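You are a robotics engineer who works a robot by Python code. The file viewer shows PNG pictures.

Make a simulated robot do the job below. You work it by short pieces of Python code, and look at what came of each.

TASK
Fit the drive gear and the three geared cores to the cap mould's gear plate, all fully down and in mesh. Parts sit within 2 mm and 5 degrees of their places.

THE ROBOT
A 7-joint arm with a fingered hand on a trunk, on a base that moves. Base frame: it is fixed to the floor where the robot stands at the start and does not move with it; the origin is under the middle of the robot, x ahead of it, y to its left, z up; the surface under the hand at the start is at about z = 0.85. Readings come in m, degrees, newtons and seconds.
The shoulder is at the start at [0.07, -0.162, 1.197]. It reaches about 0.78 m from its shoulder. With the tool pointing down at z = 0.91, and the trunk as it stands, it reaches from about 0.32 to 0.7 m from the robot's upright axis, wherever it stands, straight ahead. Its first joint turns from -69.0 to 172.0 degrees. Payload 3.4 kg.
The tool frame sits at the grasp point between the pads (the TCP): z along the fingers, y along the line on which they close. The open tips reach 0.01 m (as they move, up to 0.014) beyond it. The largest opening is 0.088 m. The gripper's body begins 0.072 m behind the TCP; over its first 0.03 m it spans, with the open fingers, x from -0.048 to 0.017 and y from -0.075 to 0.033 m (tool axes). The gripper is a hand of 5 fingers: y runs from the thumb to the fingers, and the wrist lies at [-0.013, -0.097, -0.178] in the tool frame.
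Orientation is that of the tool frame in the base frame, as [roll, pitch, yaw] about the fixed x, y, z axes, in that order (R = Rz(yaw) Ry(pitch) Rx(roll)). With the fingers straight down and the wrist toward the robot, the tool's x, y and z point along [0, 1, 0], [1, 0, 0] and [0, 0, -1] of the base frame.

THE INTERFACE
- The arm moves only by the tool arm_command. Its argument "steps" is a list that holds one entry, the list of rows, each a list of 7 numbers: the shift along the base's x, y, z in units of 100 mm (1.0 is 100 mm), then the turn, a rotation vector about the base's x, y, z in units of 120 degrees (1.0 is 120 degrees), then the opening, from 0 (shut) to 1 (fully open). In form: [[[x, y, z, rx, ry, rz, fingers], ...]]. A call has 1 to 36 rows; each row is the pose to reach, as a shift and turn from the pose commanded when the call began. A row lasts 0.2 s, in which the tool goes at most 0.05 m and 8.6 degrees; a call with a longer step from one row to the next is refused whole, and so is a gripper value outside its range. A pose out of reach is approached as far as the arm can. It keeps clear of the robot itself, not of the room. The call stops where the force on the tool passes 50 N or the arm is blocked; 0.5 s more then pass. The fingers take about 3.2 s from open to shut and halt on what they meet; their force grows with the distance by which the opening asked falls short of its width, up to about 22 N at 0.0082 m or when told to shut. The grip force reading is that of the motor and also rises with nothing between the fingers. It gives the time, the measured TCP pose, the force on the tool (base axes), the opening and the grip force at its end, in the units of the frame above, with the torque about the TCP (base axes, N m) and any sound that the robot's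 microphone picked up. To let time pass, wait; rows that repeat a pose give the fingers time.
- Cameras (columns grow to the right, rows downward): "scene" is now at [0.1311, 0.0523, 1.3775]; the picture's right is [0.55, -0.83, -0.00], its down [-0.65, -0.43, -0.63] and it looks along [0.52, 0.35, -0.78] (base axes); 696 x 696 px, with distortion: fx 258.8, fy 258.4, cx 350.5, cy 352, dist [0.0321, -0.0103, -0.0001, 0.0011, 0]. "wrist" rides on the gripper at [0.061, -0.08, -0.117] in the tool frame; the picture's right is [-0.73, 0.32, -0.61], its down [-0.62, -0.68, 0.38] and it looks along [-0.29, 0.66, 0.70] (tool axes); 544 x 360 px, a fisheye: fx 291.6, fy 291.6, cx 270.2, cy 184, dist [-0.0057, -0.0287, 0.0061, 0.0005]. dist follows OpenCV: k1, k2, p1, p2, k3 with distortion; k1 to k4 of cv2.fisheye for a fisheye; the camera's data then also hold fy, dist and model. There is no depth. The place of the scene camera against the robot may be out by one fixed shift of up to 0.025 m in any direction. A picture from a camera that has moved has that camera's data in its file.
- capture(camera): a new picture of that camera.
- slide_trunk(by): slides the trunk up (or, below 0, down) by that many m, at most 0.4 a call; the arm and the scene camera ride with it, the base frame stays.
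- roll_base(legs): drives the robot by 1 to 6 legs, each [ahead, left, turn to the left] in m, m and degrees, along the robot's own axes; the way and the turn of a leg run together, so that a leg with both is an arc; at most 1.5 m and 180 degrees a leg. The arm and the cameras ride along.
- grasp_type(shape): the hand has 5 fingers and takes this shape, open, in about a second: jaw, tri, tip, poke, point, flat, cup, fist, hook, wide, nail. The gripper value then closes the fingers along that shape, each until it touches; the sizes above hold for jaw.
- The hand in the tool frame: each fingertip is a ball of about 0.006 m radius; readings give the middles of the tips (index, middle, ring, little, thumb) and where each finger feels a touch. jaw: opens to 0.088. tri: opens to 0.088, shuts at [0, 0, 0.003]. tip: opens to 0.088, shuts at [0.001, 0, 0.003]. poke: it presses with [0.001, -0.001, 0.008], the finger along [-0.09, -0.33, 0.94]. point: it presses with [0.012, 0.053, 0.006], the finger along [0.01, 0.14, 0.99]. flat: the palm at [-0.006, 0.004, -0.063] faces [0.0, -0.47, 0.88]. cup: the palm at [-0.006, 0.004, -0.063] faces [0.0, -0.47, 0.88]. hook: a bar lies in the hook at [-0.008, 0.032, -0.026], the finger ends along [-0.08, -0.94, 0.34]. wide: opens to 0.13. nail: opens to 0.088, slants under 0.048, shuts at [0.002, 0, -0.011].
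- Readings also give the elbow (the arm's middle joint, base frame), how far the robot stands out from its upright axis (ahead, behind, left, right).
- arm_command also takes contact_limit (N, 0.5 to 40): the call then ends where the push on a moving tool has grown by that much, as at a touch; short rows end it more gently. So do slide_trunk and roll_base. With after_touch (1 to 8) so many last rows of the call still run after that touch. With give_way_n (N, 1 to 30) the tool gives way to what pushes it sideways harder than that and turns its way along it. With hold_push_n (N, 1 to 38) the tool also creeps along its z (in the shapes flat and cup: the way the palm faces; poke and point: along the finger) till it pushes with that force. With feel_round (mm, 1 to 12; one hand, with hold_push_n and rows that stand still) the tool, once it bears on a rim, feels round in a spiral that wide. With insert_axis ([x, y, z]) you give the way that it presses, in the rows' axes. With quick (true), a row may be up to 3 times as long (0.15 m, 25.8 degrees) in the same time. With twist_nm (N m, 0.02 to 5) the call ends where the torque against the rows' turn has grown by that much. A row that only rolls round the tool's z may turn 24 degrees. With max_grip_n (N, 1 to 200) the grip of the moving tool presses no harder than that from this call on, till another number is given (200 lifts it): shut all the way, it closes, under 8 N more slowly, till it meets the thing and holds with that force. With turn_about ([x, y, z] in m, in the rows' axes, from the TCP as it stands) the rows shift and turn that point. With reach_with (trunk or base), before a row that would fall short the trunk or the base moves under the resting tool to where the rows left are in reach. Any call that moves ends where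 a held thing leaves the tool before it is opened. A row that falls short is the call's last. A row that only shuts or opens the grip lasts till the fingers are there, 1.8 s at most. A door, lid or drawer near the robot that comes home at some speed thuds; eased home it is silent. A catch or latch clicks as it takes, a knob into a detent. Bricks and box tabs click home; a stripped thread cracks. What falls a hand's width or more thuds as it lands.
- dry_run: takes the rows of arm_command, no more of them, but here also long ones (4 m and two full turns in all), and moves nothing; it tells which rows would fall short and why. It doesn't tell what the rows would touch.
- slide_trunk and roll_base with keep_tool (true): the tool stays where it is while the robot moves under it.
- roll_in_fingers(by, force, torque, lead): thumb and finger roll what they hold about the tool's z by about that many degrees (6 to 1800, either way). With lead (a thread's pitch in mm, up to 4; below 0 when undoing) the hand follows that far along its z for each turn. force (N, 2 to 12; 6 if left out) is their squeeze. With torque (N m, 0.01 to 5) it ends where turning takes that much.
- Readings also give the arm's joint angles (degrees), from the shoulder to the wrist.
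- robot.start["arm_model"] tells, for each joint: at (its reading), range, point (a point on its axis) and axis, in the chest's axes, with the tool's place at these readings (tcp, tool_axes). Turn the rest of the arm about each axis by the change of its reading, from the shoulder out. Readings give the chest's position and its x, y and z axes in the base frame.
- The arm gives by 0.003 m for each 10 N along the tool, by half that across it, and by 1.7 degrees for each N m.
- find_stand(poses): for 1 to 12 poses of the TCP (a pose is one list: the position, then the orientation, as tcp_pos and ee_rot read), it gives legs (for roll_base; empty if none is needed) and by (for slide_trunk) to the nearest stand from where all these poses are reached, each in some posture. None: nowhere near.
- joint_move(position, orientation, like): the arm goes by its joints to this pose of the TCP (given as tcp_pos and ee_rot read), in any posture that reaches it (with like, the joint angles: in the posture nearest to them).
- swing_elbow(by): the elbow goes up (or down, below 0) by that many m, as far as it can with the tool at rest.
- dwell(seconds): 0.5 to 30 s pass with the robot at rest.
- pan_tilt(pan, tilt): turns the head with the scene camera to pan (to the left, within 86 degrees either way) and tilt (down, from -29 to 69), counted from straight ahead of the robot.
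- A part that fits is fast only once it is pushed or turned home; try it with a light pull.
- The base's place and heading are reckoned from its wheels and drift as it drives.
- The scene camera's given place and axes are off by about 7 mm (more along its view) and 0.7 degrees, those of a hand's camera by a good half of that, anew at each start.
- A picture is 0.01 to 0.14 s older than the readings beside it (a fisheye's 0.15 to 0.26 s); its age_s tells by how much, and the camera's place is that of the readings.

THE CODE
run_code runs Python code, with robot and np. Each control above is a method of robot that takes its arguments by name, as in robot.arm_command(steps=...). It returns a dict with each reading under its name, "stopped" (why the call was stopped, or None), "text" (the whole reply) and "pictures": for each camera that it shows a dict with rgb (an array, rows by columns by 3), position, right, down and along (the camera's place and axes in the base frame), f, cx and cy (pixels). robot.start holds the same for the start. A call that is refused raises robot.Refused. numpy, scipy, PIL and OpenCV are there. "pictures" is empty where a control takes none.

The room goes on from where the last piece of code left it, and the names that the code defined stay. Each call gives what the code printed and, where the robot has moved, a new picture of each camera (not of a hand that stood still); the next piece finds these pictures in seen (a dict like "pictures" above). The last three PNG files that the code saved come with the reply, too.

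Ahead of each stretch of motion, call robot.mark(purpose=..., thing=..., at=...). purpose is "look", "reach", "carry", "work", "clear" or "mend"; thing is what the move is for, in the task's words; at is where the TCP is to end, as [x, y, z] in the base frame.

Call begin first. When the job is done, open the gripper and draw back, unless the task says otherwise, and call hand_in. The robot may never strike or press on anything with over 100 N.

Request:
begin()

```text
The code runs in /workdir/runs/start0.
clock: 0.0
tcp_pos: [0.3199, 0.0949, 1.1884]
ee_rot: [-180.0, 0.0, 90.1]
force: [0.2, -0.1, -0.6]
moment: [0.02, 0.01, -0.02]
opening: 0.0878
gripper_force: 0.1
shape: jaw
fingertips: [[0.0054, 0.049, 0.0018], [-0.009, 0.0504, 0.0028], [-0.0234, 0.05, -0.0006], [-0.0367, 0.0482, -0.0159], [0.0003, -0.05, 0.0014]]
joint angles: [141.9, 6.1, -93.6, 120.7, 101.9, -80.8, 113.1]
elbow: [0.2613, -0.165, 1.4408]
trunk travel left (down, up): [-0.683, 0.257]
robot x, y, heading: [-0.0017, 0.0005, 0.0]
stands out: [0.385, 0.261, 0.261, 0.261]
chest position: [0.0006, -0.0016, 1.1963]
chest axes: [[1.0, 0.0, -0.0003], [0.0, 1.0, 0.0006], [0.0003, -0.0006, 1.0]]
head pan, tilt: [33.4, 51.3]
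at 0 s; pictures: scene, wrist
```

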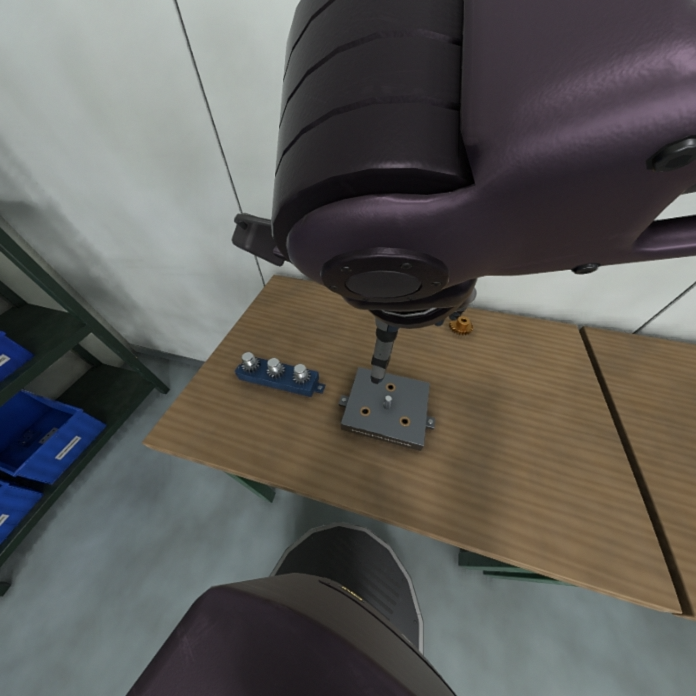

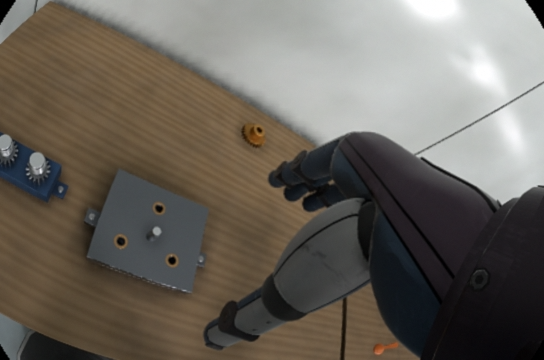

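```python
import cv2, json
from PIL import Image
s=robot.start
print(s.keys())
for k,v in s['pictures'].items():
    print(k,{a:(b if a!='rgb' else b.shape) for a,b in v.items()})
print(s['arm_model'])
print([x for x in dir(robot) if not x.startswith('_')])
def crop(p,x0,y0,x1,y1,sc,name):
    im=p['rgb'] if isinstance(p,dict) else p
    c=cv2.resize(im[y0:y1,x0:x1],None,fx=sc,fy=sc,interpolation=cv2.INTER_CUBIC)
    Image.fromarray(c).save(name)
crop(s['pictures']['scene'],220,300,490,460,5,'a.png')
crop(s['pictures']['wrist'],0,100,290,310,4,'b.png')
```

```text
dict_keys(['stopped', 'text', 'clock', 'tcp_pos', 'ee_rot', 'force', 'moment', 'opening', 'gripper_force', 'shape', 'fingertips', 'joint angles', 'elbow', 'trunk travel left (down, up)', 'robot x, y, heading', 'stands out', 'chest position', 'chest axes', 'head pan, tilt', 'pictures', 'arm_model'])
scene {'position': array([0.1311, 0.0523, 1.3775]), 'right': array([ 5.511e-01, -8.344e-01, -7.000e-04]), 'down': array([-0.651 , -0.4294, -0.6259]), 'along': array([ 0.522 ,  0.3454, -0.7799]), 'f': 258.8, 'cx': 350.5, 'cy': 352.0, 'fy': 258.4, 'dist': array([ 0.0321, -0.0103, -0.0001,  0.0011,  0.    ]), 'model': 'radial', 'age_s': 0.03, 'rgb': (696, 696, 3)}
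wrist {'position': array([0.2395, 0.1534, 1.3051]), 'right': array([ 0.3239, -0.7269,  0.6055]), 'down': array([-0.6813, -0.6233, -0.3839]), 'along': array([ 0.6565, -0.2882, -0.6971]), 'f': 291.6, 'cx': 270.2, 'cy': 184.0, 'fy': 291.6, 'dist': array([-0.0057, -0.0287,  0.0061,  0.0005]), 'model': 'fisheye', 'age_s': 0.216, 'rgb': (360, 544, 3)}
{'at': [141.94, 6.15, -93.56, 120.71, 101.91, -80.78, 113.12], 'range': [[-66.0, 170.0], [-23.0, 147.0], [-147.0, 147.0], [2.0, 144.0], [-164.0, 164.0], [-81.0, 81.0], [-172.0, 172.0]], 'point': [[0.0696, -0.0944, 0.0001], [0.0696, -0.1609, 0.0001], [0.1264, -0.1708, 0.0727], [0.2621, -0.1655, 0.2434], [0.2609, -0.0779, 0.2331], [0.2229, 0.0833, 0.169], [0.256, 0.0833, 0.1251]], 'axis': [[0.0, -1.0, 0.0006], [0.7876, -0.0004, -0.6162], [0.6126, -0.1066, 0.7832], [-0.782, 0.0621, 0.6202], [-0.2142, 0.9077, -0.361], [0.7341, 0.3934, 0.5536], [0.6018, 0.0008, -0.7986]], 'slides': [False, False, False, False, False, False, False], 'tcp': [0.3198, 0.096, -0.0088], 'tool_axes': [[-0.0011, 1.0, 0.0003], [1.0, 0.0011, 0.0], [0.0, 0.0003, -1.0]]}
['Refused', 'start']
at 0 s; pictures: a.png, b.png
```

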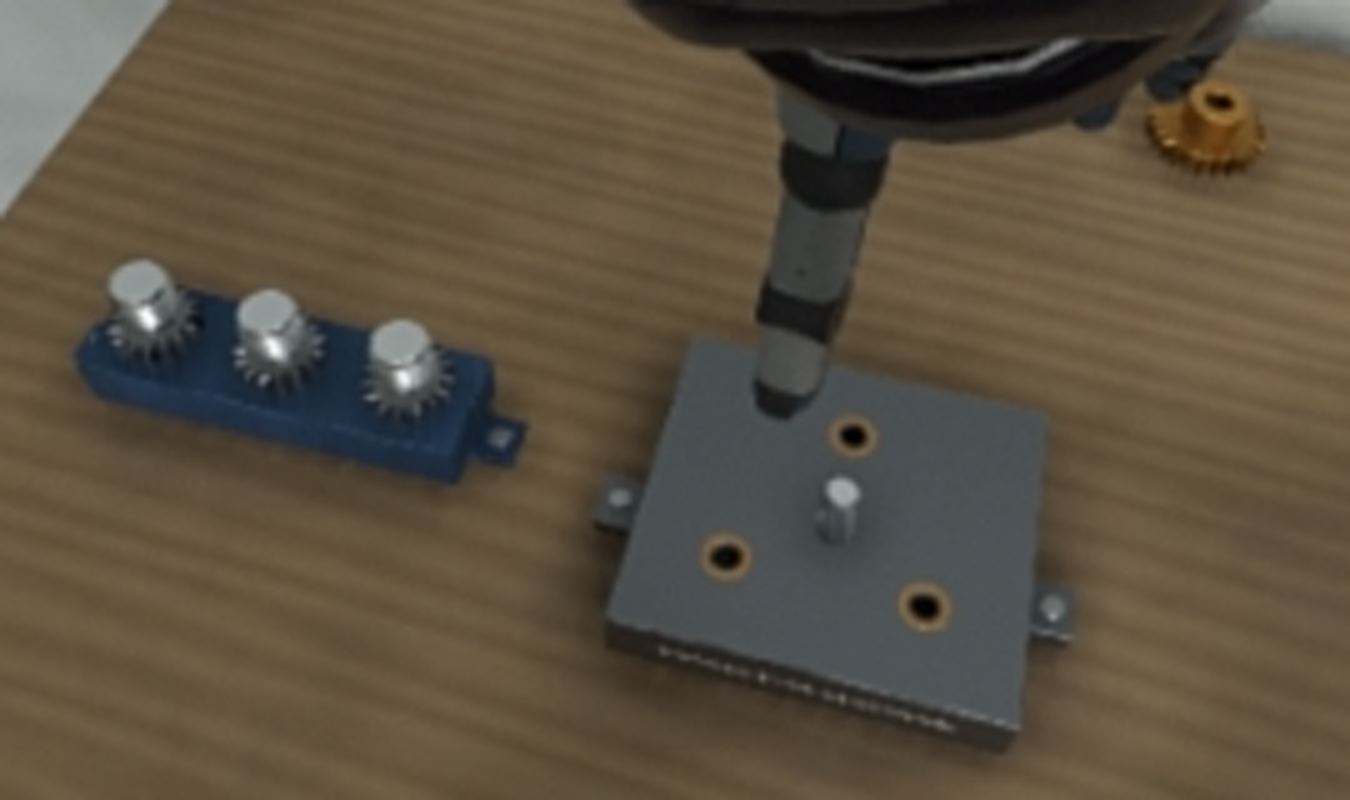

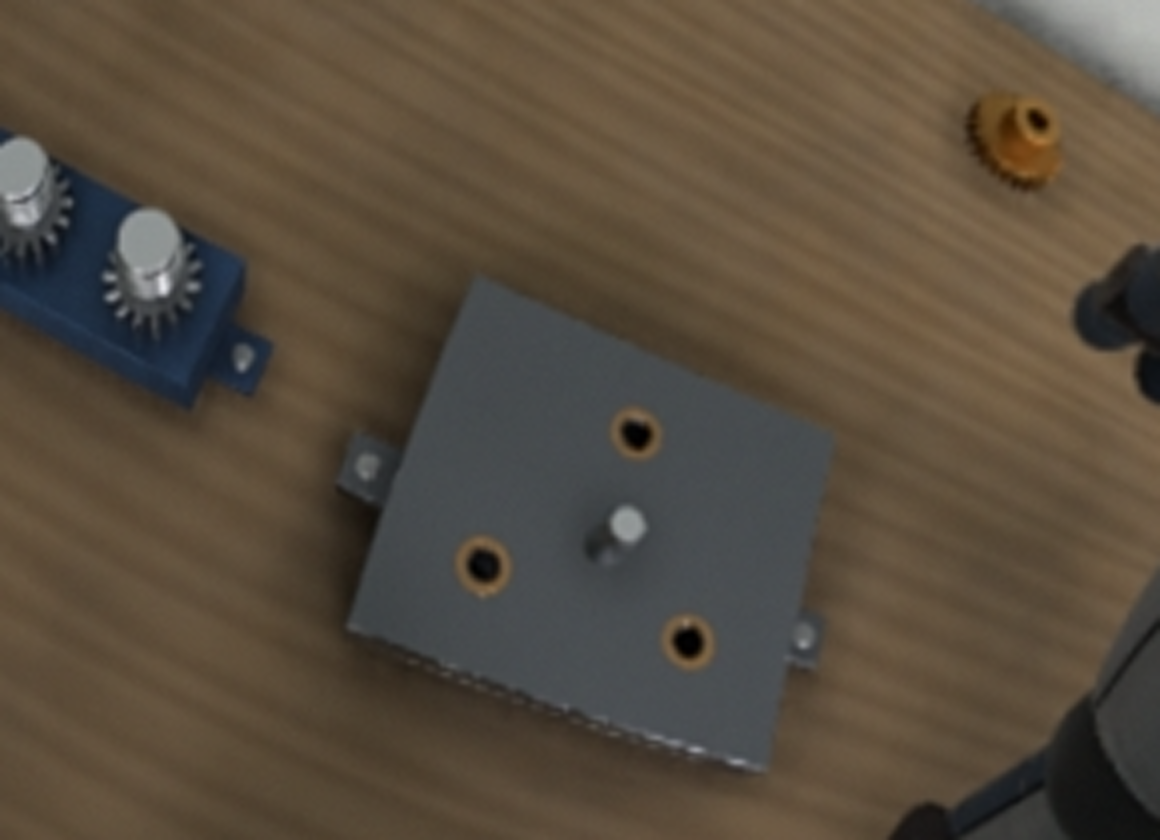

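```python
from scipy.spatial.transform import Rotation as Rot
from scipy.optimize import least_squares
def Kof(p): return np.array([[p['f'],0,p['cx']],[0,p['fy'],p['cy']],[0,0,1.]])
def Rc(p): 
    M=np.array([p['right'],p['down'],p['along']]).T
    U,_,Vt=np.linalg.svd(M); return U@Vt
def ray(p,uv):
    uv=np.array(uv,float).reshape(-1,1,2)
    if p['model']=='fisheye': n=cv2.fisheye.undistortPoints(uv,Kof(p),np.array(p['dist'],float))
    else: n=cv2.undistortPoints(uv,Kof(p),np.array(p['dist'],float))
    n=n.reshape(-1,2); d=np.c_[n,np.ones(len(n))]@Rc(p).T
    d/=np.linalg.norm(d,axis=1)[:,None]
    return d if len(d)>1 else d[0]
def proj(p,X):
    X=np.array(X,float).reshape(-1,3); c=(X-p['position'])@Rc(p)
    if p['model']=='fisheye':
        r=np.hypot(c[:,0],c[:,1]); th=np.arctan2(r,c[:,2]); k=p['dist']
        td=th*(1+k[0]*th**2+k[1]*th**4+k[2]*th**6+k[3]*th**8)
        uv=np.c_[p['f']*td*c[:,0]/r+p['cx'],p['fy']*td*c[:,1]/r+p['cy']]
    else:
        uv=cv2.projectPoints(c.reshape(-1,1,3),np.zeros(3),np.zeros(3),Kof(p),np.array(p['dist'],float))[0].reshape(-1,2)
    return uv if len(uv)>1 else uv[0]
def onz(p,uv,z):
    d=ray(p,uv); return p['position']+d*((z-p['position'][2])/d[...,2])[...,None]
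def tri(obs):
    A=np.zeros((3,3));b=np.zeros(3)
    for p,uv in obs:
        d=ray(p,uv);M=np.eye(3)-np.outer(d,d);A+=M;b+=M@p['position']
    X=np.linalg.solve(A,b)
    return X,[np.round(proj(p,X)-uv,1) for p,uv in obs]
def cap(cam,n=6):
    ps=[robot.capture(camera=cam)['pictures'][cam] for i in range(n)]
    p=dict(ps[-1]); p['f32']=np.mean([q['rgb'].astype(np.float32) for q in ps],0); p['rgb']=np.clip(p['f32']+.5,0,255).astype(np.uint8); return p
np.set_printoptions(precision=4,suppress=True)
S0=cap('scene',8);W0=cap('wrist',8)
def sc(x,y,x0,y0,k): return np.array([(x+.5)/k-.5+x0,(y+.5)/k-.5+y0])
pts={'hA':((853,436),(636,433)),'hB':((726,556),(483,566)),'hC':((925,606),(688,641)),'shaft':((842,491),(627,524)),'gear':((1219,101),(1037,120)),'core1':((400,342),(150,238)),'core2':((268,313),(18,167)),
'c1':((692,339),(477,275)),'c2':((1048,414),(835,437)),'c3':((1020,727),(767,769)),'c4':((607,617),(349,627)),'bolt':((502,437),(243,356))}
for k,(a,b) in pts.items():
    ua=sc(*a,220,300,5);ub=sc(*b,0,100,4)
    print(k,*tri([(S0,ua),(W0,ub)]),onz(S0,ua,.88),onz(W0,ub,.88))
crop(S0,340,365,440,450,12,'a.png')
crop(S0,440,305,480,345,20,'b.png')
crop(W0,234,114,274,154,20,'c.png')
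```

```text
hA [0.4231 0.137  0.9049] [array([ 3. , -2.2]), array([-4.6,  2.4])] [0.4298 0.1444 0.88  ] [0.443  0.1323 0.88  ]
hB [0.3504 0.155  0.8921] [array([ 3.1, -1.5]), array([-4.5,  1.6])] [0.3493 0.1612 0.88  ] [0.3601 0.151  0.88  ]
hC [0.3716 0.0784 0.9009] [array([ 2.9, -1.9]), array([-4.1,  2.1])] [0.3751 0.0827 0.88  ] [0.3852 0.0707 0.88  ]
shaft [0.3808 0.1234 0.9341] [array([ 3.2, -2.1]), array([-4.8,  2.4])] [0.4028 0.1354 0.88  ] [0.4094 0.1149 0.88  ]
gear [0.6601 0.0755 0.9438] [array([ 1.3, -2.4]), array([-2.2,  2.4])] [0.7266 0.0787 0.88  ] [0.7458 0.0604 0.88  ]
core1 [0.3613 0.3377 0.8845] [array([ 3.3, -0.5]), array([-4.4,  0.1])] [0.3581 0.3458 0.88  ] [0.368  0.3342 0.88  ]
core2 [0.3496 0.422  0.855 ] [array([2.3, 0.2]), array([-2.7, -0.7])] [0.3365 0.4094 0.88  ] [0.3463 0.4023 0.88  ]
c1 [0.4355 0.2239 0.8946] [array([ 3.4, -2.2]), array([-5.3,  2.4])] [0.435  0.2323 0.88  ] [0.452  0.2225 0.88  ]
c2 [0.4685 0.0732 0.9187] [array([ 2.4, -2.3]), array([-3.7,  2.5])] [0.4882 0.077  0.88  ] [0.4998 0.0619 0.88  ]
c3 [0.3478 0.0293 0.9011] [array([ 2.9, -1.9]), array([-3.8,  1.9])] [0.351  0.0315 0.88  ] [0.3595 0.0189 0.88  ]
c4 [0.3038 0.1822 0.8845] [array([ 3.1, -1. ]), array([-4.2,  1. ])] [0.3001 0.1874 0.88  ] [0.3096 0.1784 0.88  ]
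bolt [0.367  0.2881 0.8384] [array([ 3. , -0.8]), array([-4.1,  0.6])] [0.3434 0.2742 0.88  ] [0.3609 0.2718 0.88  ]
at 0 s; pictures: a.png, b.png, c.png
```

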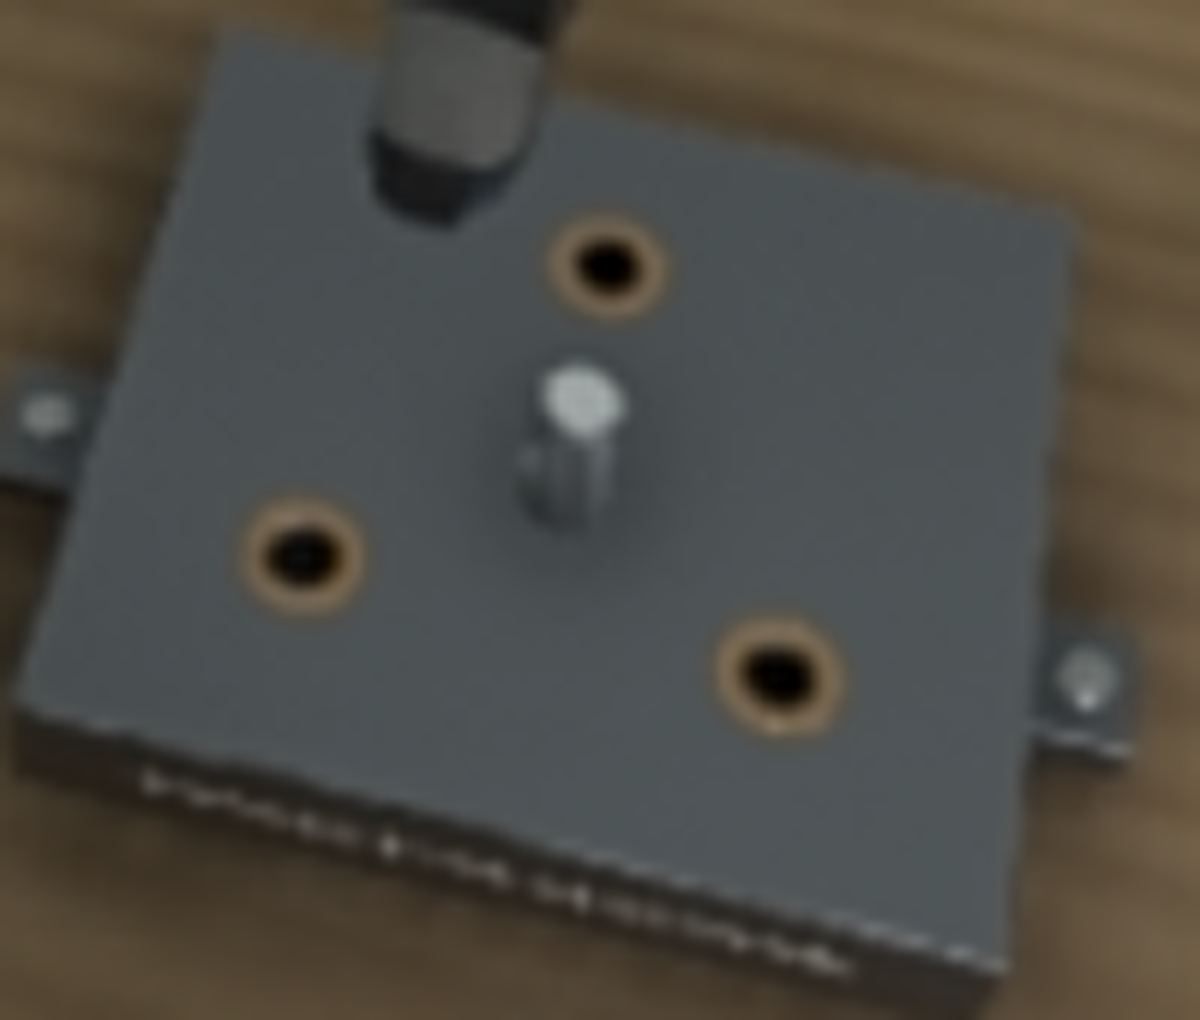

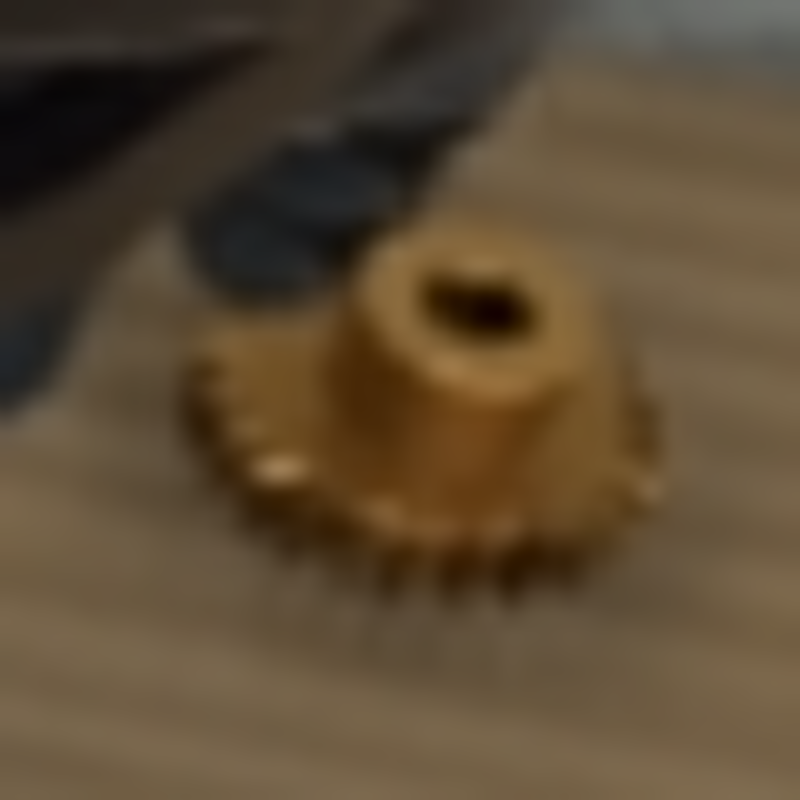

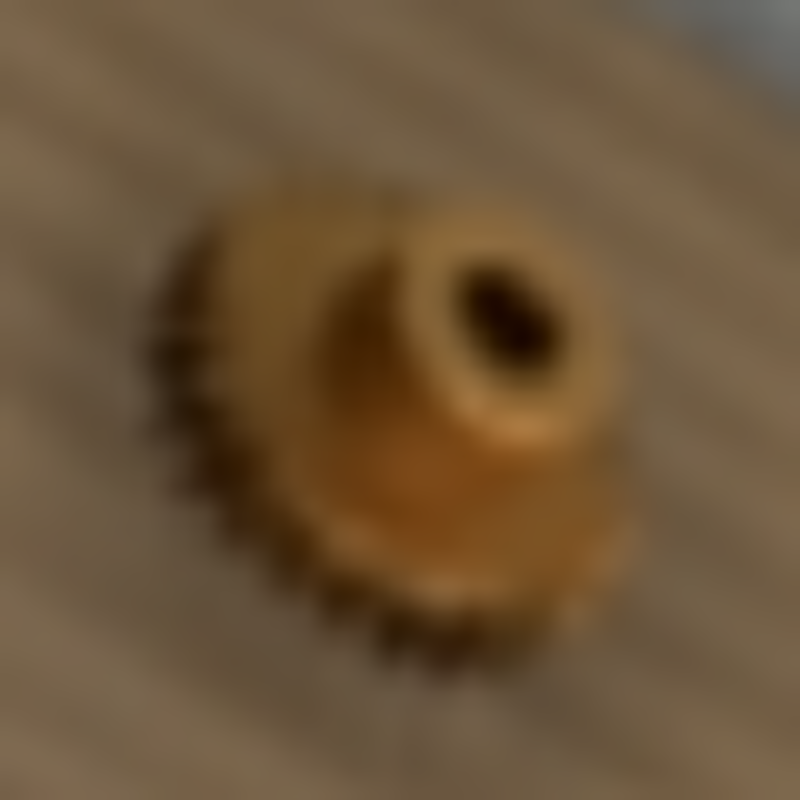

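```python
for uv in [(144,443),(400,525),(682,611),(273,276),(583,327)]: print(uv,onz(S0,uv,.85))
for uv in [(272,500),(460,565),(560,582)]: print('floor',uv,onz(S0,uv,0.0))
def ortho(p,cx,cy,z,half,res,name=None):
    n=int(2*half/res); g=(np.arange(n)-(n-1)/2)*res
    X=cx-g[:,None]+0*g[None,:]; Y=cy-g[None,:]+0*g[:,None]
    uv=proj(p,np.c_[X.ravel(),Y.ravel(),np.full(X.size,z)]).astype(np.float32)
    im=cv2.remap(p['rgb'],uv[:,0].reshape(n,n),uv[:,1].reshape(n,n),cv2.INTER_CUBIC)
    if name: Image.fromarray(im).save(name)
    return im
ortho(S0,.5,.15,.86,.5,.001,'a.png')
P=[[.735,.065,.88,180,0,90],[.39,.12,.91,180,0,90],[.35,.33,.92,180,0,90],[.31,.45,.92,180,0,90]]
print(robot.find_stand(poses=P)['text'])
print(robot.find_stand(poses=P[:2])['text'])
for q in P:
    d=(np.array(q[:3])-s['tcp_pos'])*10
    print(robot.dry_run(steps=[[list(d)+[0,0,0,1]]])['text'])
```

```text
(144, 443) [0.0587 0.5036 0.85  ]
(400, 525) [0.2175 0.0101 0.85  ]
(682, 611) [ 0.3473 -0.3727  0.85  ]
(273, 276) [0.6159 0.689  0.85  ]
(583, 327) [ 0.9124 -0.2019  0.85  ]
floor (272, 500) [0.1158 0.4807 0.    ]
floor (460, 565) [ 0.371  -0.3193  0.    ]
floor (560, 582) [ 0.5382 -0.6598  0.    ]
legs: [[0.0, 0.15, 0.0], [0.0, 0.0, 30.0]]
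by: -0.3
legs: [[0.15, 0.0, 0.0], [0.0, 0.0, 15.0]]
by: -0.1
would fall short: row 1 (row 1: the arm is stretched; short by 0.06 m and 0.0 degrees; no clear posture reaches the last pose from here; it does with the base 0.1 m ahead and 0.0 to the left and the trunk moved by -0.15; with reach_with the robot looks for a place from which the rows are in reach)
fingertips at the last pose, as now bent (base frame): [[0.784, 0.07, 0.878], [0.785, 0.056, 0.877], [0.785, 0.042, 0.88], [0.783, 0.029, 0.896], [0.685, 0.065, 0.879]]
every row is in reach
fingertips at the last pose, as now bent (base frame): [[0.439, 0.125, 0.908], [0.44, 0.111, 0.907], [0.44, 0.097, 0.91], [0.438, 0.084, 0.926], [0.34, 0.12, 0.909]]
would fall short: row 1 (row 1: the arm would meet the robot's body; short by 0.19 m and 0.0 degrees; no clear posture reaches the last pose from here; it does with the base 0.0 m ahead and 0.2 to the left; it does with the tool turned by [21.0, 21.0, 0.0] degrees about the base axes; with reach_with the robot looks for a place from which the rows are in reach)
fingertips at the last pose, as now bent (base frame): [[0.399, 0.335, 0.918], [0.4, 0.321, 0.917], [0.4, 0.307, 0.92], [0.398, 0.294, 0.936], [0.3, 0.33, 0.919]]
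would fall short: row 1 (row 1: the arm would meet the robot's body; short by 0.321 m and 0.0 degrees; no clear posture reaches the last pose from here; it does with the base 0.0 m ahead and 0.3 to the left; with reach_with the robot looks for a place from which the rows are in reach)
fingertips at the last pose, as now bent (base frame): [[0.359, 0.455, 0.918], [0.36, 0.441, 0.917], [0.36, 0.427, 0.92], [0.358, 0.414, 0.936], [0.26, 0.45, 0.919]]
at 0 s; pictures: scene, wrist, a.png
```

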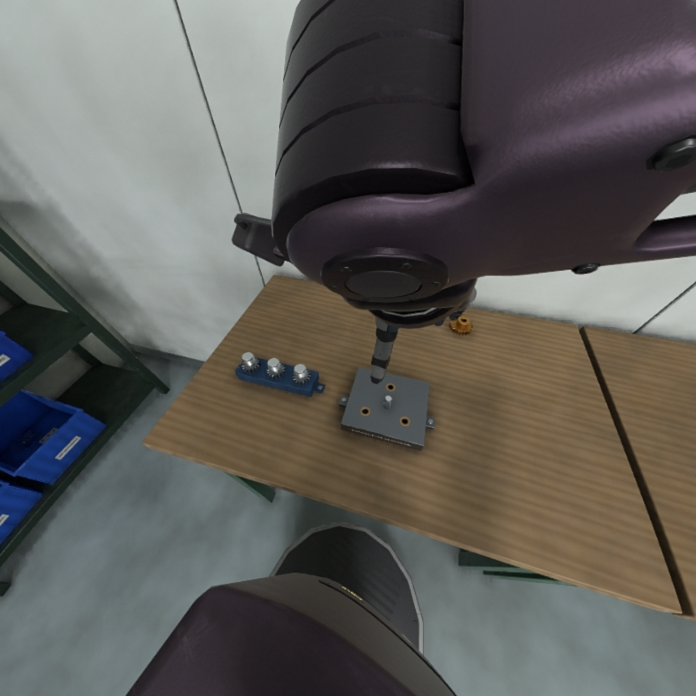

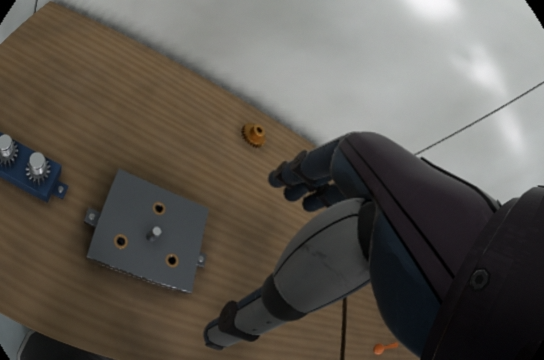

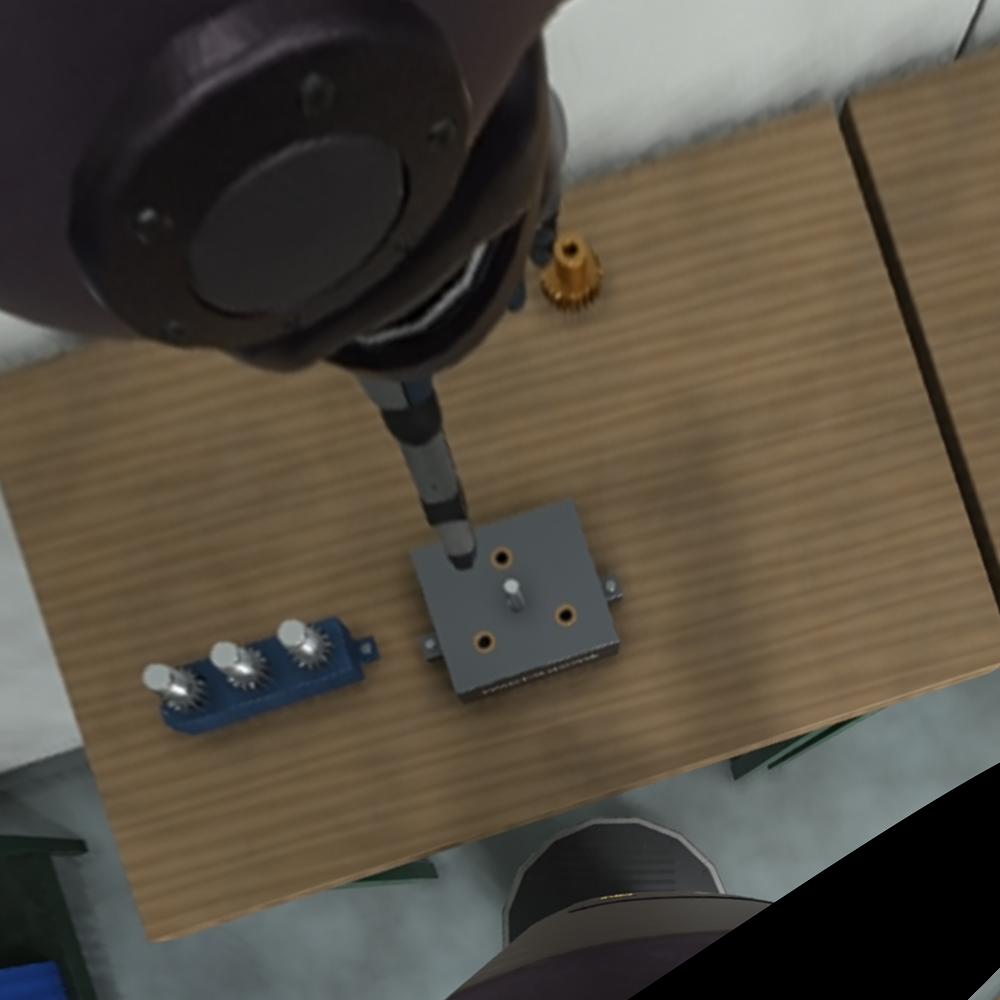

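```python
def Rz(a): return Rot.from_euler('z',a,degrees=True)
def Rdown(h): return Rot.from_euler('xyz',[180,0,90+h],degrees=True)   # h: heading of tool y
R0=Rot.from_euler('xyz',s['ee_rot'],degrees=True); P0=np.array(s['tcp_pos'])
th=np.radians(18.3); nn=np.array([np.cos(th),np.sin(th),0]); tt=np.array([-np.sin(th),np.cos(th),0])
def virt(n,t,hd,dz,poses):
    o=n*nn+t*tt+np.array([0,0,dz]); rows=[]
    for p,h in poses:
        q=Rz(-hd).apply(np.array(p)-o); r=(Rdown(h-hd)*R0.inv()).as_rotvec(degrees=True)/120
        rows.append([float(x) for x in list((q-P0)*10)+list(r)+[1]])
    return robot.dry_run(steps=[rows])['text'].split('\n')[0]
import time
t0=time.time()
T={'gear':[.735,.065,.875],'plate':[.39,.12,.91],'c1':[.35,.33,.92],'c3':[.31,.45,.92]}
for st in [(0.03,.15,30,-.05),(0.02,.2,35,-.05),(0.02,.12,40,-.05)]:
    print(st)
    for k,p in T.items():
        out=[]
        for h in (-20,0,20,40,60,80,100):
            r=virt(*st,[(np.array(p)+[0,0,.08],h),(p,h)])
            out.append(f"{h}:{'ok' if r.startswith('every') else 'X'}")
        print('  ',k,out)
print(time.time()-t0)
```

```text
(0.03, 0.15, 30, -0.05)
   gear ['-20:ok', '0:ok', '20:ok', '40:ok', '60:X', '80:X', '100:X']
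   plate ['-20:X', '0:X', '20:X', '40:X', '60:X', '80:X', '100:X']
   c1 ['-20:ok', '0:ok', '20:ok', '40:ok', '60:ok', '80:ok', '100:ok']
   c3 ['-20:ok', '0:ok', '20:ok', '40:ok', '60:ok', '80:ok', '100:ok']
(0.02, 0.2, 35, -0.05)
   gear ['-20:ok', '0:ok', '20:ok', '40:X', '60:X', '80:X', '100:X']
   plate ['-20:X', '0:X', '20:X', '40:X', '60:X', '80:X', '100:X']
   c1 ['-20:ok', '0:ok', '20:ok', '40:ok', '60:ok', '80:ok', '100:ok']
   c3 ['-20:ok', '0:ok', '20:ok', '40:ok', '60:ok', '80:ok', '100:ok']
(0.02, 0.12, 40, -0.05)
   gear ['-20:ok', '0:ok', '20:ok', '40:ok', '60:ok', '80:X', '100:X']
   plate ['-20:X', '0:X', '20:X', '40:X', '60:X', '80:X', '100:X']
   c1 ['-20:ok', '0:ok', '20:ok', '40:ok', '60:ok', '80:ok', '100:ok']
   c3 ['-20:ok', '0:ok', '20:ok', '40:ok', '60:ok', '80:ok', '100:ok']
17.634994745254517
at 0 s; pictures: scene, wrist
```

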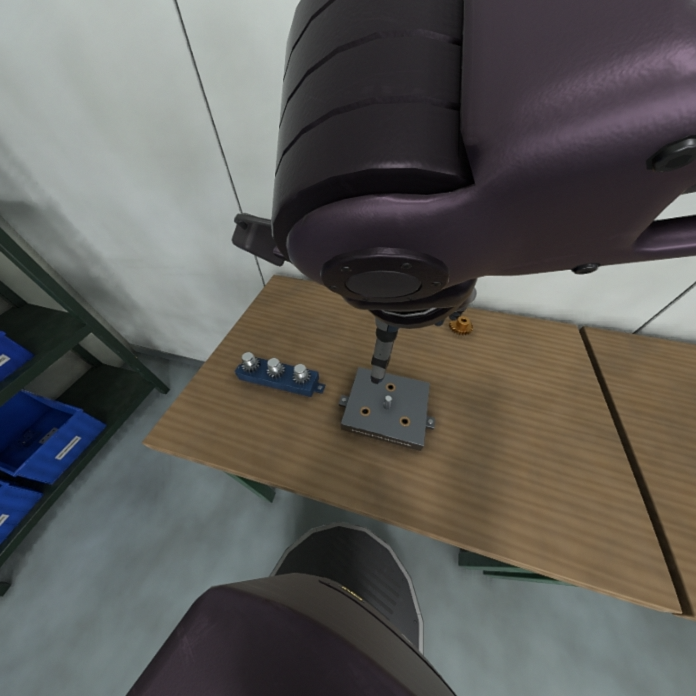

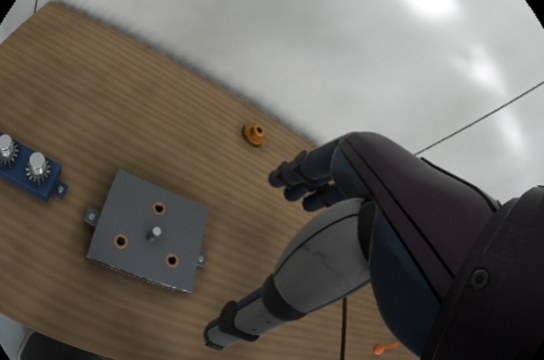

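```python
AM=s['arm_model']; q0=np.array(AM['at']); lim=np.array(AM['range']); JP=np.array(AM['point']); JA=np.array(AM['axis']); JA/=np.linalg.norm(JA,axis=1)[:,None]
def rotm(a,t):
    K=np.array([[0,-a[2],a[1]],[a[2],0,-a[0]],[-a[1],a[0],0]]); return np.eye(3)+np.sin(t)*K+(1-np.cos(t))*K@K
def fk(q):
    R=np.eye(3);t=np.zeros(3);pts=[]
    for i in range(7):
        pts.append(R@JP[i]+t)
        Ri=rotm(JA[i],np.radians(q[i]-q0[i])); t=t+R@(JP[i]-Ri@JP[i]); R=R@Ri
    return R@np.array(AM['tcp'])+t,R@np.array(AM['tool_axes']).T,np.array(pts)
for e in (2,20,40,60,90,120,130,144):
    q=q0.copy();q[3]=e; print(e,np.linalg.norm(fk(q)[2][5]-JP[1]))
for st in [(0.0,.15,30,0),(0.0,.15,30,.08),(0.0,.17,25,0),(0.0,.17,25,-.05),(0.0,.15,30,-.05),(0.0,.15,30,-.1),(0,.10,35,0)]:
    print(st)
    for k,p in T.items():
        out=[]
        for h in (-20,0,20,40,60,80,100):
            r=virt(*st,[(np.array(p)+[0,0,.08],h),(p,h)])
            out.append(f"{h}:{'ok' if r.startswith('every') else r[18:75]}")
        print('  ',k,out)
```

```text
2 0.5709455851304795
20 0.5713467181914635
40 0.5554199771258838
60 0.5227505085115096
90 0.44472379874676143
120 0.3370060667620693
130 0.29583422403824733
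144 0.2348882419918502
(0.0, 0.15, 30, 0)
   gear ['-20:ok', '0:ok', '20:ok', '40:row 1, 2 (row 1: the arm is stretched; short by 0.009 m a', '60:row 1, 2 (row 1: the arm is stretched; short by 0.04 m an', '80:row 1, 2 (row 1: the arm is stretched; short by 0.069 m a', '100:row 1, 2 (row 1: joint 6 at its end (1 is at the shoulder']
   plate ['-20:row 1, 2 (row 1: joint 4 at its end (1 is at the shoulder', '0:row 1, 2 (row 1: joint 4 at its end (1 is at the shoulder', '20:row 1, 2 (row 1: joint 4 at its end (1 is at the shoulder', '40:row 1, 2 (row 1: joint 4 at its end (1 is at the shoulder', '60:row 1, 2 (row 1: joint 4 at its end (1 is at the shoulder', '80:row 1, 2 (row 1: joint 4 at its end (1 is at the shoulder', '100:row 1, 2 (row 1: joint 4 at its end (1 is at the shoulder']
   c1 ['-20:ok', '0:ok', '20:ok', '40:ok', '60:ok', '80:ok', '100:ok']
   c3 ['-20:ok', '0:ok', '20:ok', '40:ok', '60:ok', '80:ok', '100:ok']
(0.0, 0.15, 30, 0.08)
   gear ['-20:row 2 (row 2: the arm is stretched; short by 0.053 m and ', '0:row 2 (row 2: the arm is stretched; short by 0.04 m and 0', '20:row 2 (row 2: the arm is stretched; short by 0.078 m and ', '40:row 1, 2 (row 1: the arm is stretched; short by 0.024 m a', '60:row 1, 2 (row 1: the arm is stretched; short by 0.053 m a', '80:row 1, 2 (row 1: the arm is stretched; short by 0.084 m a', '100:row 1, 2 (row 1: the arm is stretched; short by 0.112 m a']
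   plate ['-20:row 1, 2 (row 1: joint 4 at its end (1 is at the shoulder', '0:row 1, 2 (row 1: joint 4 at its end (1 is at the shoulder', '20:row 1, 2 (row 1: joint 4 at its end (1 is at the shoulder', '40:row 1, 2 (row 1: joint 4 at its end (1 is at the shoulder', '60:row 1, 2 (row 1: joint 4 at its end (1 is at the shoulder', '80:row 1, 2 (row 1: joint 4 at its end (1 is at the shoulder', '100:row 1, 2 (row 1: joint 4 at its end (1 is at the shoulder']
   c1 ['-20:ok', '0:ok', '20:ok', '40:ok', '60:ok', '80:ok', '100:ok']
   c3 ['-20:ok', '0:ok', '20:ok', '40:ok', '60:ok', '80:ok', '100:ok']
(0.0, 0.17, 25, 0)
   gear ['-20:row 2 (row 2: the arm is stretched; short by 0.038 m and ', '0:row 2 (row 2: the arm is stretched; short by 0.019 m and ', '20:row 1, 2 (row 1: the arm is stretched; short by 0.003 m a', '40:row 1, 2 (row 1: the arm is stretched; short by 0.028 m a', '60:row 1, 2 (row 1: the arm is stretched; short by 0.055 m a', '80:row 1, 2 (row 1: the arm is stretched; short by 0.086 m a', '100:row 1, 2 (row 1: joint 6 at its end (1 is at the shoulder']
   plate ['-20:row 1, 2 (row 1: joint 4 at its end (1 is at the shoulder', '0:row 1, 2 (row 1: joint 4 at its end (1 is at the shoulder', '20:row 1, 2 (row 1: joint 4 at its end (1 is at the shoulder', '40:row 1, 2 (row 1: joint 4 at its end (1 is at the shoulder', '60:row 1, 2 (row 1: joint 4 at its end (1 is at the shoulder', '80:row 1, 2 (row 1: joint 4 at its end (1 is at the shoulder', '100:row 1 (row 1: joint 4 at its end (1 is at the shoulder); ']
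   c1 ['-20:ok', '0:ok', '20:ok', '40:ok', '60:ok', '80:ok', '100:ok']
   c3 ['-20:ok', '0:ok', '20:ok', '40:ok', '60:ok', '80:ok', '100:ok']
(0.0, 0.17, 25, -0.05)
   gear ['-20:ok', '0:ok', '20:row 2 (row 2: the arm is stretched; short by 0.038 m and ', '40:row 1, 2 (row 1: the arm is stretched; short by 0.024 m a', '60:row 1, 2 (row 1: the arm is stretched; short by 0.053 m a', '80:row 1, 2 (row 1: joint 6 at its end (1 is at the shoulder', '100:row 1, 2 (row 1: joint 6 at its end (1 is at the shoulder']
   plate ['-20:row 1, 2 (row 1: joint 4 at its end (1 is at the shoulder', '0:row 1, 2 (row 1: joint 4 at its end (1 is at the shoulder', '20:row 1, 2 (row 1: joint 4 at its end (1 is at the shoulder', '40:row 1, 2 (row 1: joint 4 at its end (1 is at the shoulder', '60:row 1, 2 (row 1: joint 4 at its end (1 is at the shoulder', '80:row 1 (row 1: joint 4 at its end (1 is at the shoulder); ', '100:ok']
   c1 ['-20:ok', '0:ok', '20:ok', '40:ok', '60:ok', '80:ok', '100:ok']
   c3 ['-20:ok', '0:ok', '20:ok', '40:ok', '60:ok', '80:ok', '100:ok']
(0.0, 0.15, 30, -0.05)
   gear ['-20:ok', '0:ok', '20:ok', '40:row 1, 2 (row 1: the arm is stretched; short by 0.006 m a', '60:row 1, 2 (row 1: the arm is stretched; short by 0.037 m a', '80:row 1, 2 (row 1: the arm is stretched; short by 0.067 m a', '100:row 1, 2 (row 1: joint 6 at its end (1 is at the shoulder']
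   plate ['-20:row 1, 2 (row 1: joint 4 at its end (1 is at the shoulder', '0:row 1, 2 (row 1: joint 4 at its end (1 is at the shoulder', '20:row 1, 2 (row 1: joint 4 at its end (1 is at the shoulder', '40:row 1, 2 (row 1: joint 4 at its end (1 is at the shoulder', '60:row 1, 2 (row 1: joint 4 at its end (1 is at the shoulder', '80:row 1, 2 (row 1: joint 4 at its end (1 is at the shoulder', '100:row 1 (row 1: joint 4 at its end (1 is at the shoulder); ']
   c1 ['-20:ok', '0:ok', '20:ok', '40:ok', '60:ok', '80:ok', '100:ok']
   c3 ['-20:ok', '0:ok', '20:ok', '40:ok', '60:ok', '80:ok', '100:ok']
(0.0, 0.15, 30, -0.1)
   gear ['-20:ok', '0:ok', '20:ok', '40:row 1, 2 (row 1: the arm is stretched; short by 0.007 m a', '60:row 1, 2 (row 1: the arm is stretched; short by 0.039 m a', '80:row 1, 2 (row 1: joint 6 at its end (1 is at the shoulder', '100:row 1, 2 (row 1: joint 5, 6 at its end (1 is at the shoul']
   plate ['-20:row 1, 2 (row 1: joint 4 at its end (1 is at the shoulder', '0:row 1, 2 (row 1: joint 4 at its end (1 is at the shoulder', '20:row 1, 2 (row 1: joint 4 at its end (1 is at the shoulder', '40:row 1, 2 (row 1: joint 4 at its end (1 is at the shoulder', '60:row 1, 2 (row 1: joint 4 at its end (1 is at the shoulder', '80:row 1 (row 1: joint 4 at its end (1 is at the shoulder); ', '100:ok']
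   c1 ['-20:ok', '0:ok', '20:ok', '40:ok', '60:ok', '80:ok', '100:ok']
   c3 ['-20:ok', '0:ok', '20:ok', '40:ok', '60:ok', '80:ok', '100:ok']
(0, 0.1, 35, 0)
   gear ['-20:ok', '0:ok', '20:ok', '40:ok', '60:row 1, 2 (row 1: the arm is stretched; short by 0.012 m a', '80:row 1, 2 (row 1: the arm is stretched; short by 0.045 m a', '100:row 1, 2 (row 1: joint 5, 6 at its end (1 is at the shoul']
   plate ['-20:row 1, 2 (row 1: joint 4 at its end (1 is at the shoulder', '0:row 1, 2 (row 1: joint 4 at its end (1 is at the shoulder', '20:row 1, 2 (row 1: joint 4 at its end (1 is at the shoulder', '40:row 1, 2 (row 1: joint 4 at its end (1 is at the shoulder', '60:row 1, 2 (row 1: joint 4 at its end (1 is at the shoulder', '80:row 1, 2 (row 1: joint 4 at its end (1 is at the shoulder', '100:row 1, 2 (row 1: joint 4 at its end (1 is at the shoulder']
   c1 ['-20:ok', '0:ok', '20:ok', '40:ok', '60:ok', '80:ok', '100:ok']
   c3 ['-20:ok', '0:ok', '20:ok', '40:ok', '60:ok', '80:ok', '100:ok']
at 0 s; pictures: scene, wrist
```

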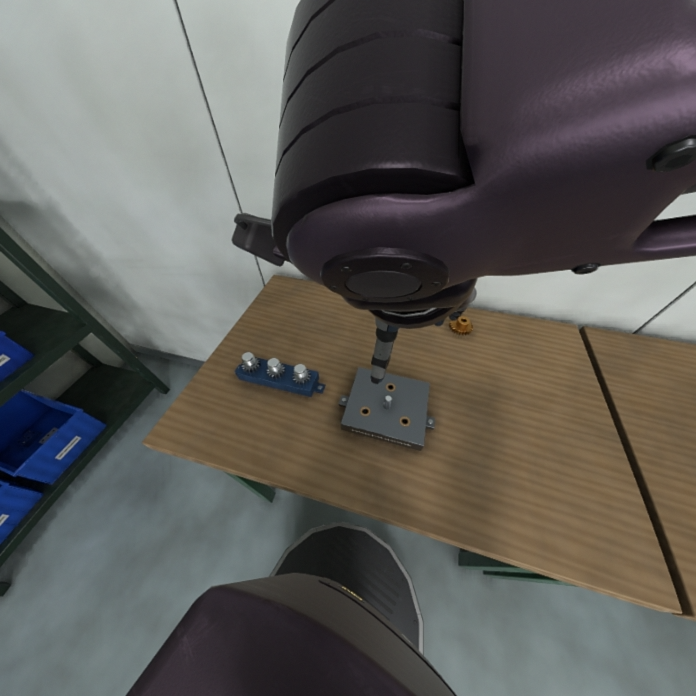

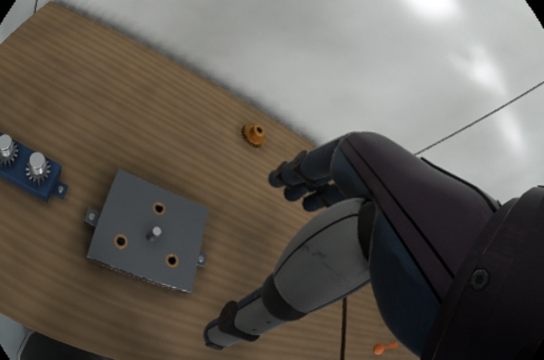

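```python
T2={'plate':[.39,.12,.91],'hC':[.378,.075,.92],'hB':[.353,.153,.92],'c1':[.35,.33,.92],'c3':[.31,.45,.92]}
def scan(st,TT,hs):
    print(st)
    for k,p in TT.items():
        out=[]
        for h in hs:
            r=virt(*st,[(np.array(p)+[0,0,.07],h),(p,h)])
            out.append(f"{h}:{'ok' if r.startswith('every') else r[18:55]}")
        print('  ',k,out)
for hd in (36,42):
    scan((0,0,hd,0),{'gear':T['gear']},(-30,-15,0,15,30,45))
    scan((0,0,hd,.15),T2,(-20,0,20,40,60,80,100))
```

```text
(0, 0, 36, 0)
   gear ['-30:ok', '-15:ok', '0:ok', '15:ok', '30:ok', '45:ok']
(0, 0, 36, 0.15)
   plate ['-20:ok', '0:ok', '20:row 1 (row 1: joint 4 at its end (1 i', '40:row 1 (row 1: joint 4 at its end (1 i', '60:row 1, 2 (row 1: joint 4 at its end (', '80:row 1, 2 (row 1: joint 4 at its end (', '100:row 1 (row 1: joint 4 at its end (1 i']
   hC ['-20:row 1, 2 (row 1: joint 4, 6, 7 at its', '0:row 1, 2 (row 1: joint 4 at its end (', '20:row 1, 2 (row 1: joint 4 at its end (', '40:row 1, 2 (row 1: joint 4 at its end (', '60:row 1, 2 (row 1: joint 4 at its end (', '80:row 1, 2 (row 1: joint 4 at its end (', '100:row 1, 2 (row 1: joint 4 at its end (']
   hB ['-20:row 1, 2 (row 1: joint 6, 7 at its en', '0:ok', '20:ok', '40:row 1 (row 1: joint 4 at its end (1 i', '60:row 1 (row 1: joint 4 at its end (1 i', '80:row 1 (row 1: joint 4 at its end (1 i', '100:row 1 (row 1: joint 4 at its end (1 i']
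   c1 ['-20:ok', '0:ok', '20:ok', '40:ok', '60:ok', '80:ok', '100:ok']
   c3 ['-20:row 1, 2 (row 1: the arm would meet t', '0:row 1, 2 (row 1: joint 2, 6 at its en', '20:row 2 (row 2: the arm would meet the ', '40:ok', '60:ok', '80:ok', '100:ok']
(0, 0, 42, 0)
   gear ['-30:ok', '-15:ok', '0:ok', '15:ok', '30:ok', '45:ok']
(0, 0, 42, 0.15)
   plate ['-20:row 1, 2 (row 1: joint 6, 7 at its en', '0:row 1, 2 (row 1: joint 4 at its end (', '20:row 1, 2 (row 1: joint 4 at its end (', '40:row 1, 2 (row 1: joint 4 at its end (', '60:row 1, 2 (row 1: joint 4 at its end (', '80:row 1, 2 (row 1: joint 4 at its end (', '100:row 1, 2 (row 1: joint 4 at its end (']
   hC ['-20:row 1, 2 (row 1: joint 4 at its end (', '0:row 1, 2 (row 1: joint 4 at its end (', '20:row 1, 2 (row 1: joint 4 at its end (', '40:row 1, 2 (row 1: joint 4 at its end (', '60:row 1, 2 (row 1: joint 4 at its end (', '80:row 1, 2 (row 1: joint 4 at its end (', '100:row 1, 2 (row 1: joint 4 at its end (']
   hB ['-20:row 1, 2 (row 1: joint 6, 7 at its en', '0:row 2 (row 2: joint 3, 6, 7 at its en', '20:row 1, 2 (row 1: joint 4 at its end (', '40:row 1, 2 (row 1: joint 4 at its end (', '60:row 1, 2 (row 1: joint 4 at its end (', '80:row 1, 2 (row 1: joint 4 at its end (', '100:row 1, 2 (row 1: joint 4 at its end (']
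   c1 ['-20:ok', '0:ok', '20:ok', '40:ok', '60:ok', '80:ok', '100:ok']
   c3 ['-20:row 1, 2 (row 1: joint 2, 6 at its en', '0:row 2 (row 2: the arm would meet the ', '20:ok', '40:ok', '60:ok', '80:ok', '100:ok']
at 0 s; pictures: scene, wrist
```

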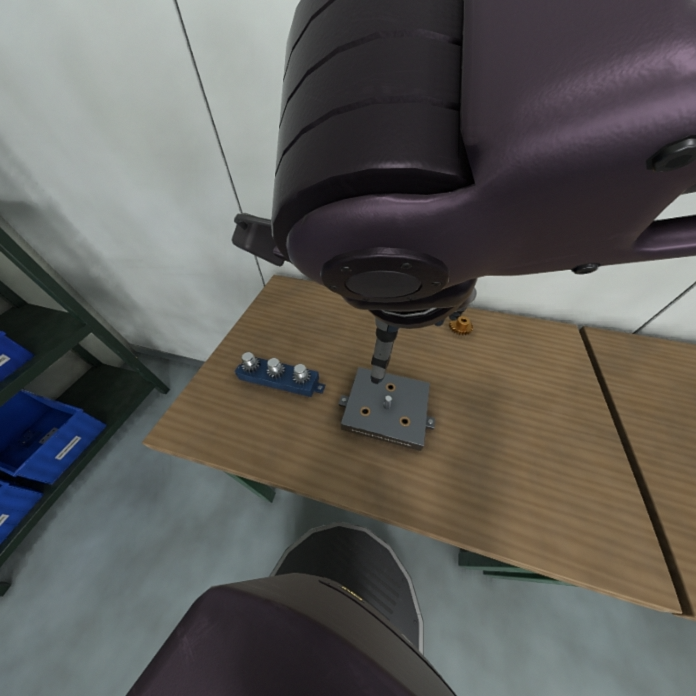

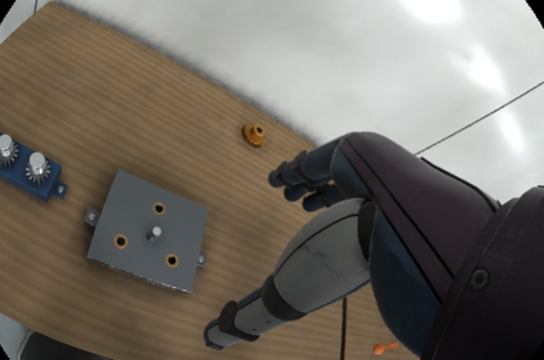

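```python
scan((0,0,30,0),{'gear':T['gear']},(-15,0,15,30,45))
scan((-.14,.13,30,0),T2,(-20,0,20,40,60,80))
scan((-.16,.16,30,0),T2,(-20,0,20,40,60,80))
```

```text
(0, 0, 30, 0)
   gear ['-15:ok', '0:ok', '15:ok', '30:ok', '45:ok']
(-0.14, 0.13, 30, 0)
   plate ['-20:ok', '0:ok', '20:ok', '40:ok', '60:ok', '80:ok']
   hC ['-20:ok', '0:ok', '20:ok', '40:ok', '60:ok', '80:ok']
   hB ['-20:ok', '0:ok', '20:ok', '40:ok', '60:ok', '80:ok']
   c1 ['-20:ok', '0:ok', '20:ok', '40:ok', '60:ok', '80:ok']
   c3 ['-20:ok', '0:ok', '20:ok', '40:ok', '60:ok', '80:ok']
(-0.16, 0.16, 30, 0)
   plate ['-20:ok', '0:ok', '20:ok', '40:ok', '60:ok', '80:ok']
   hC ['-20:ok', '0:ok', '20:ok', '40:ok', '60:ok', '80:ok']
   hB ['-20:ok', '0:ok', '20:ok', '40:ok', '60:ok', '80:ok']
   c1 ['-20:ok', '0:ok', '20:ok', '40:ok', '60:ok', '80:ok']
   c3 ['-20:ok', '0:ok', '20:ok', '40:ok', '60:ok', '80:ok']
at 0 s; pictures: scene, wrist
```

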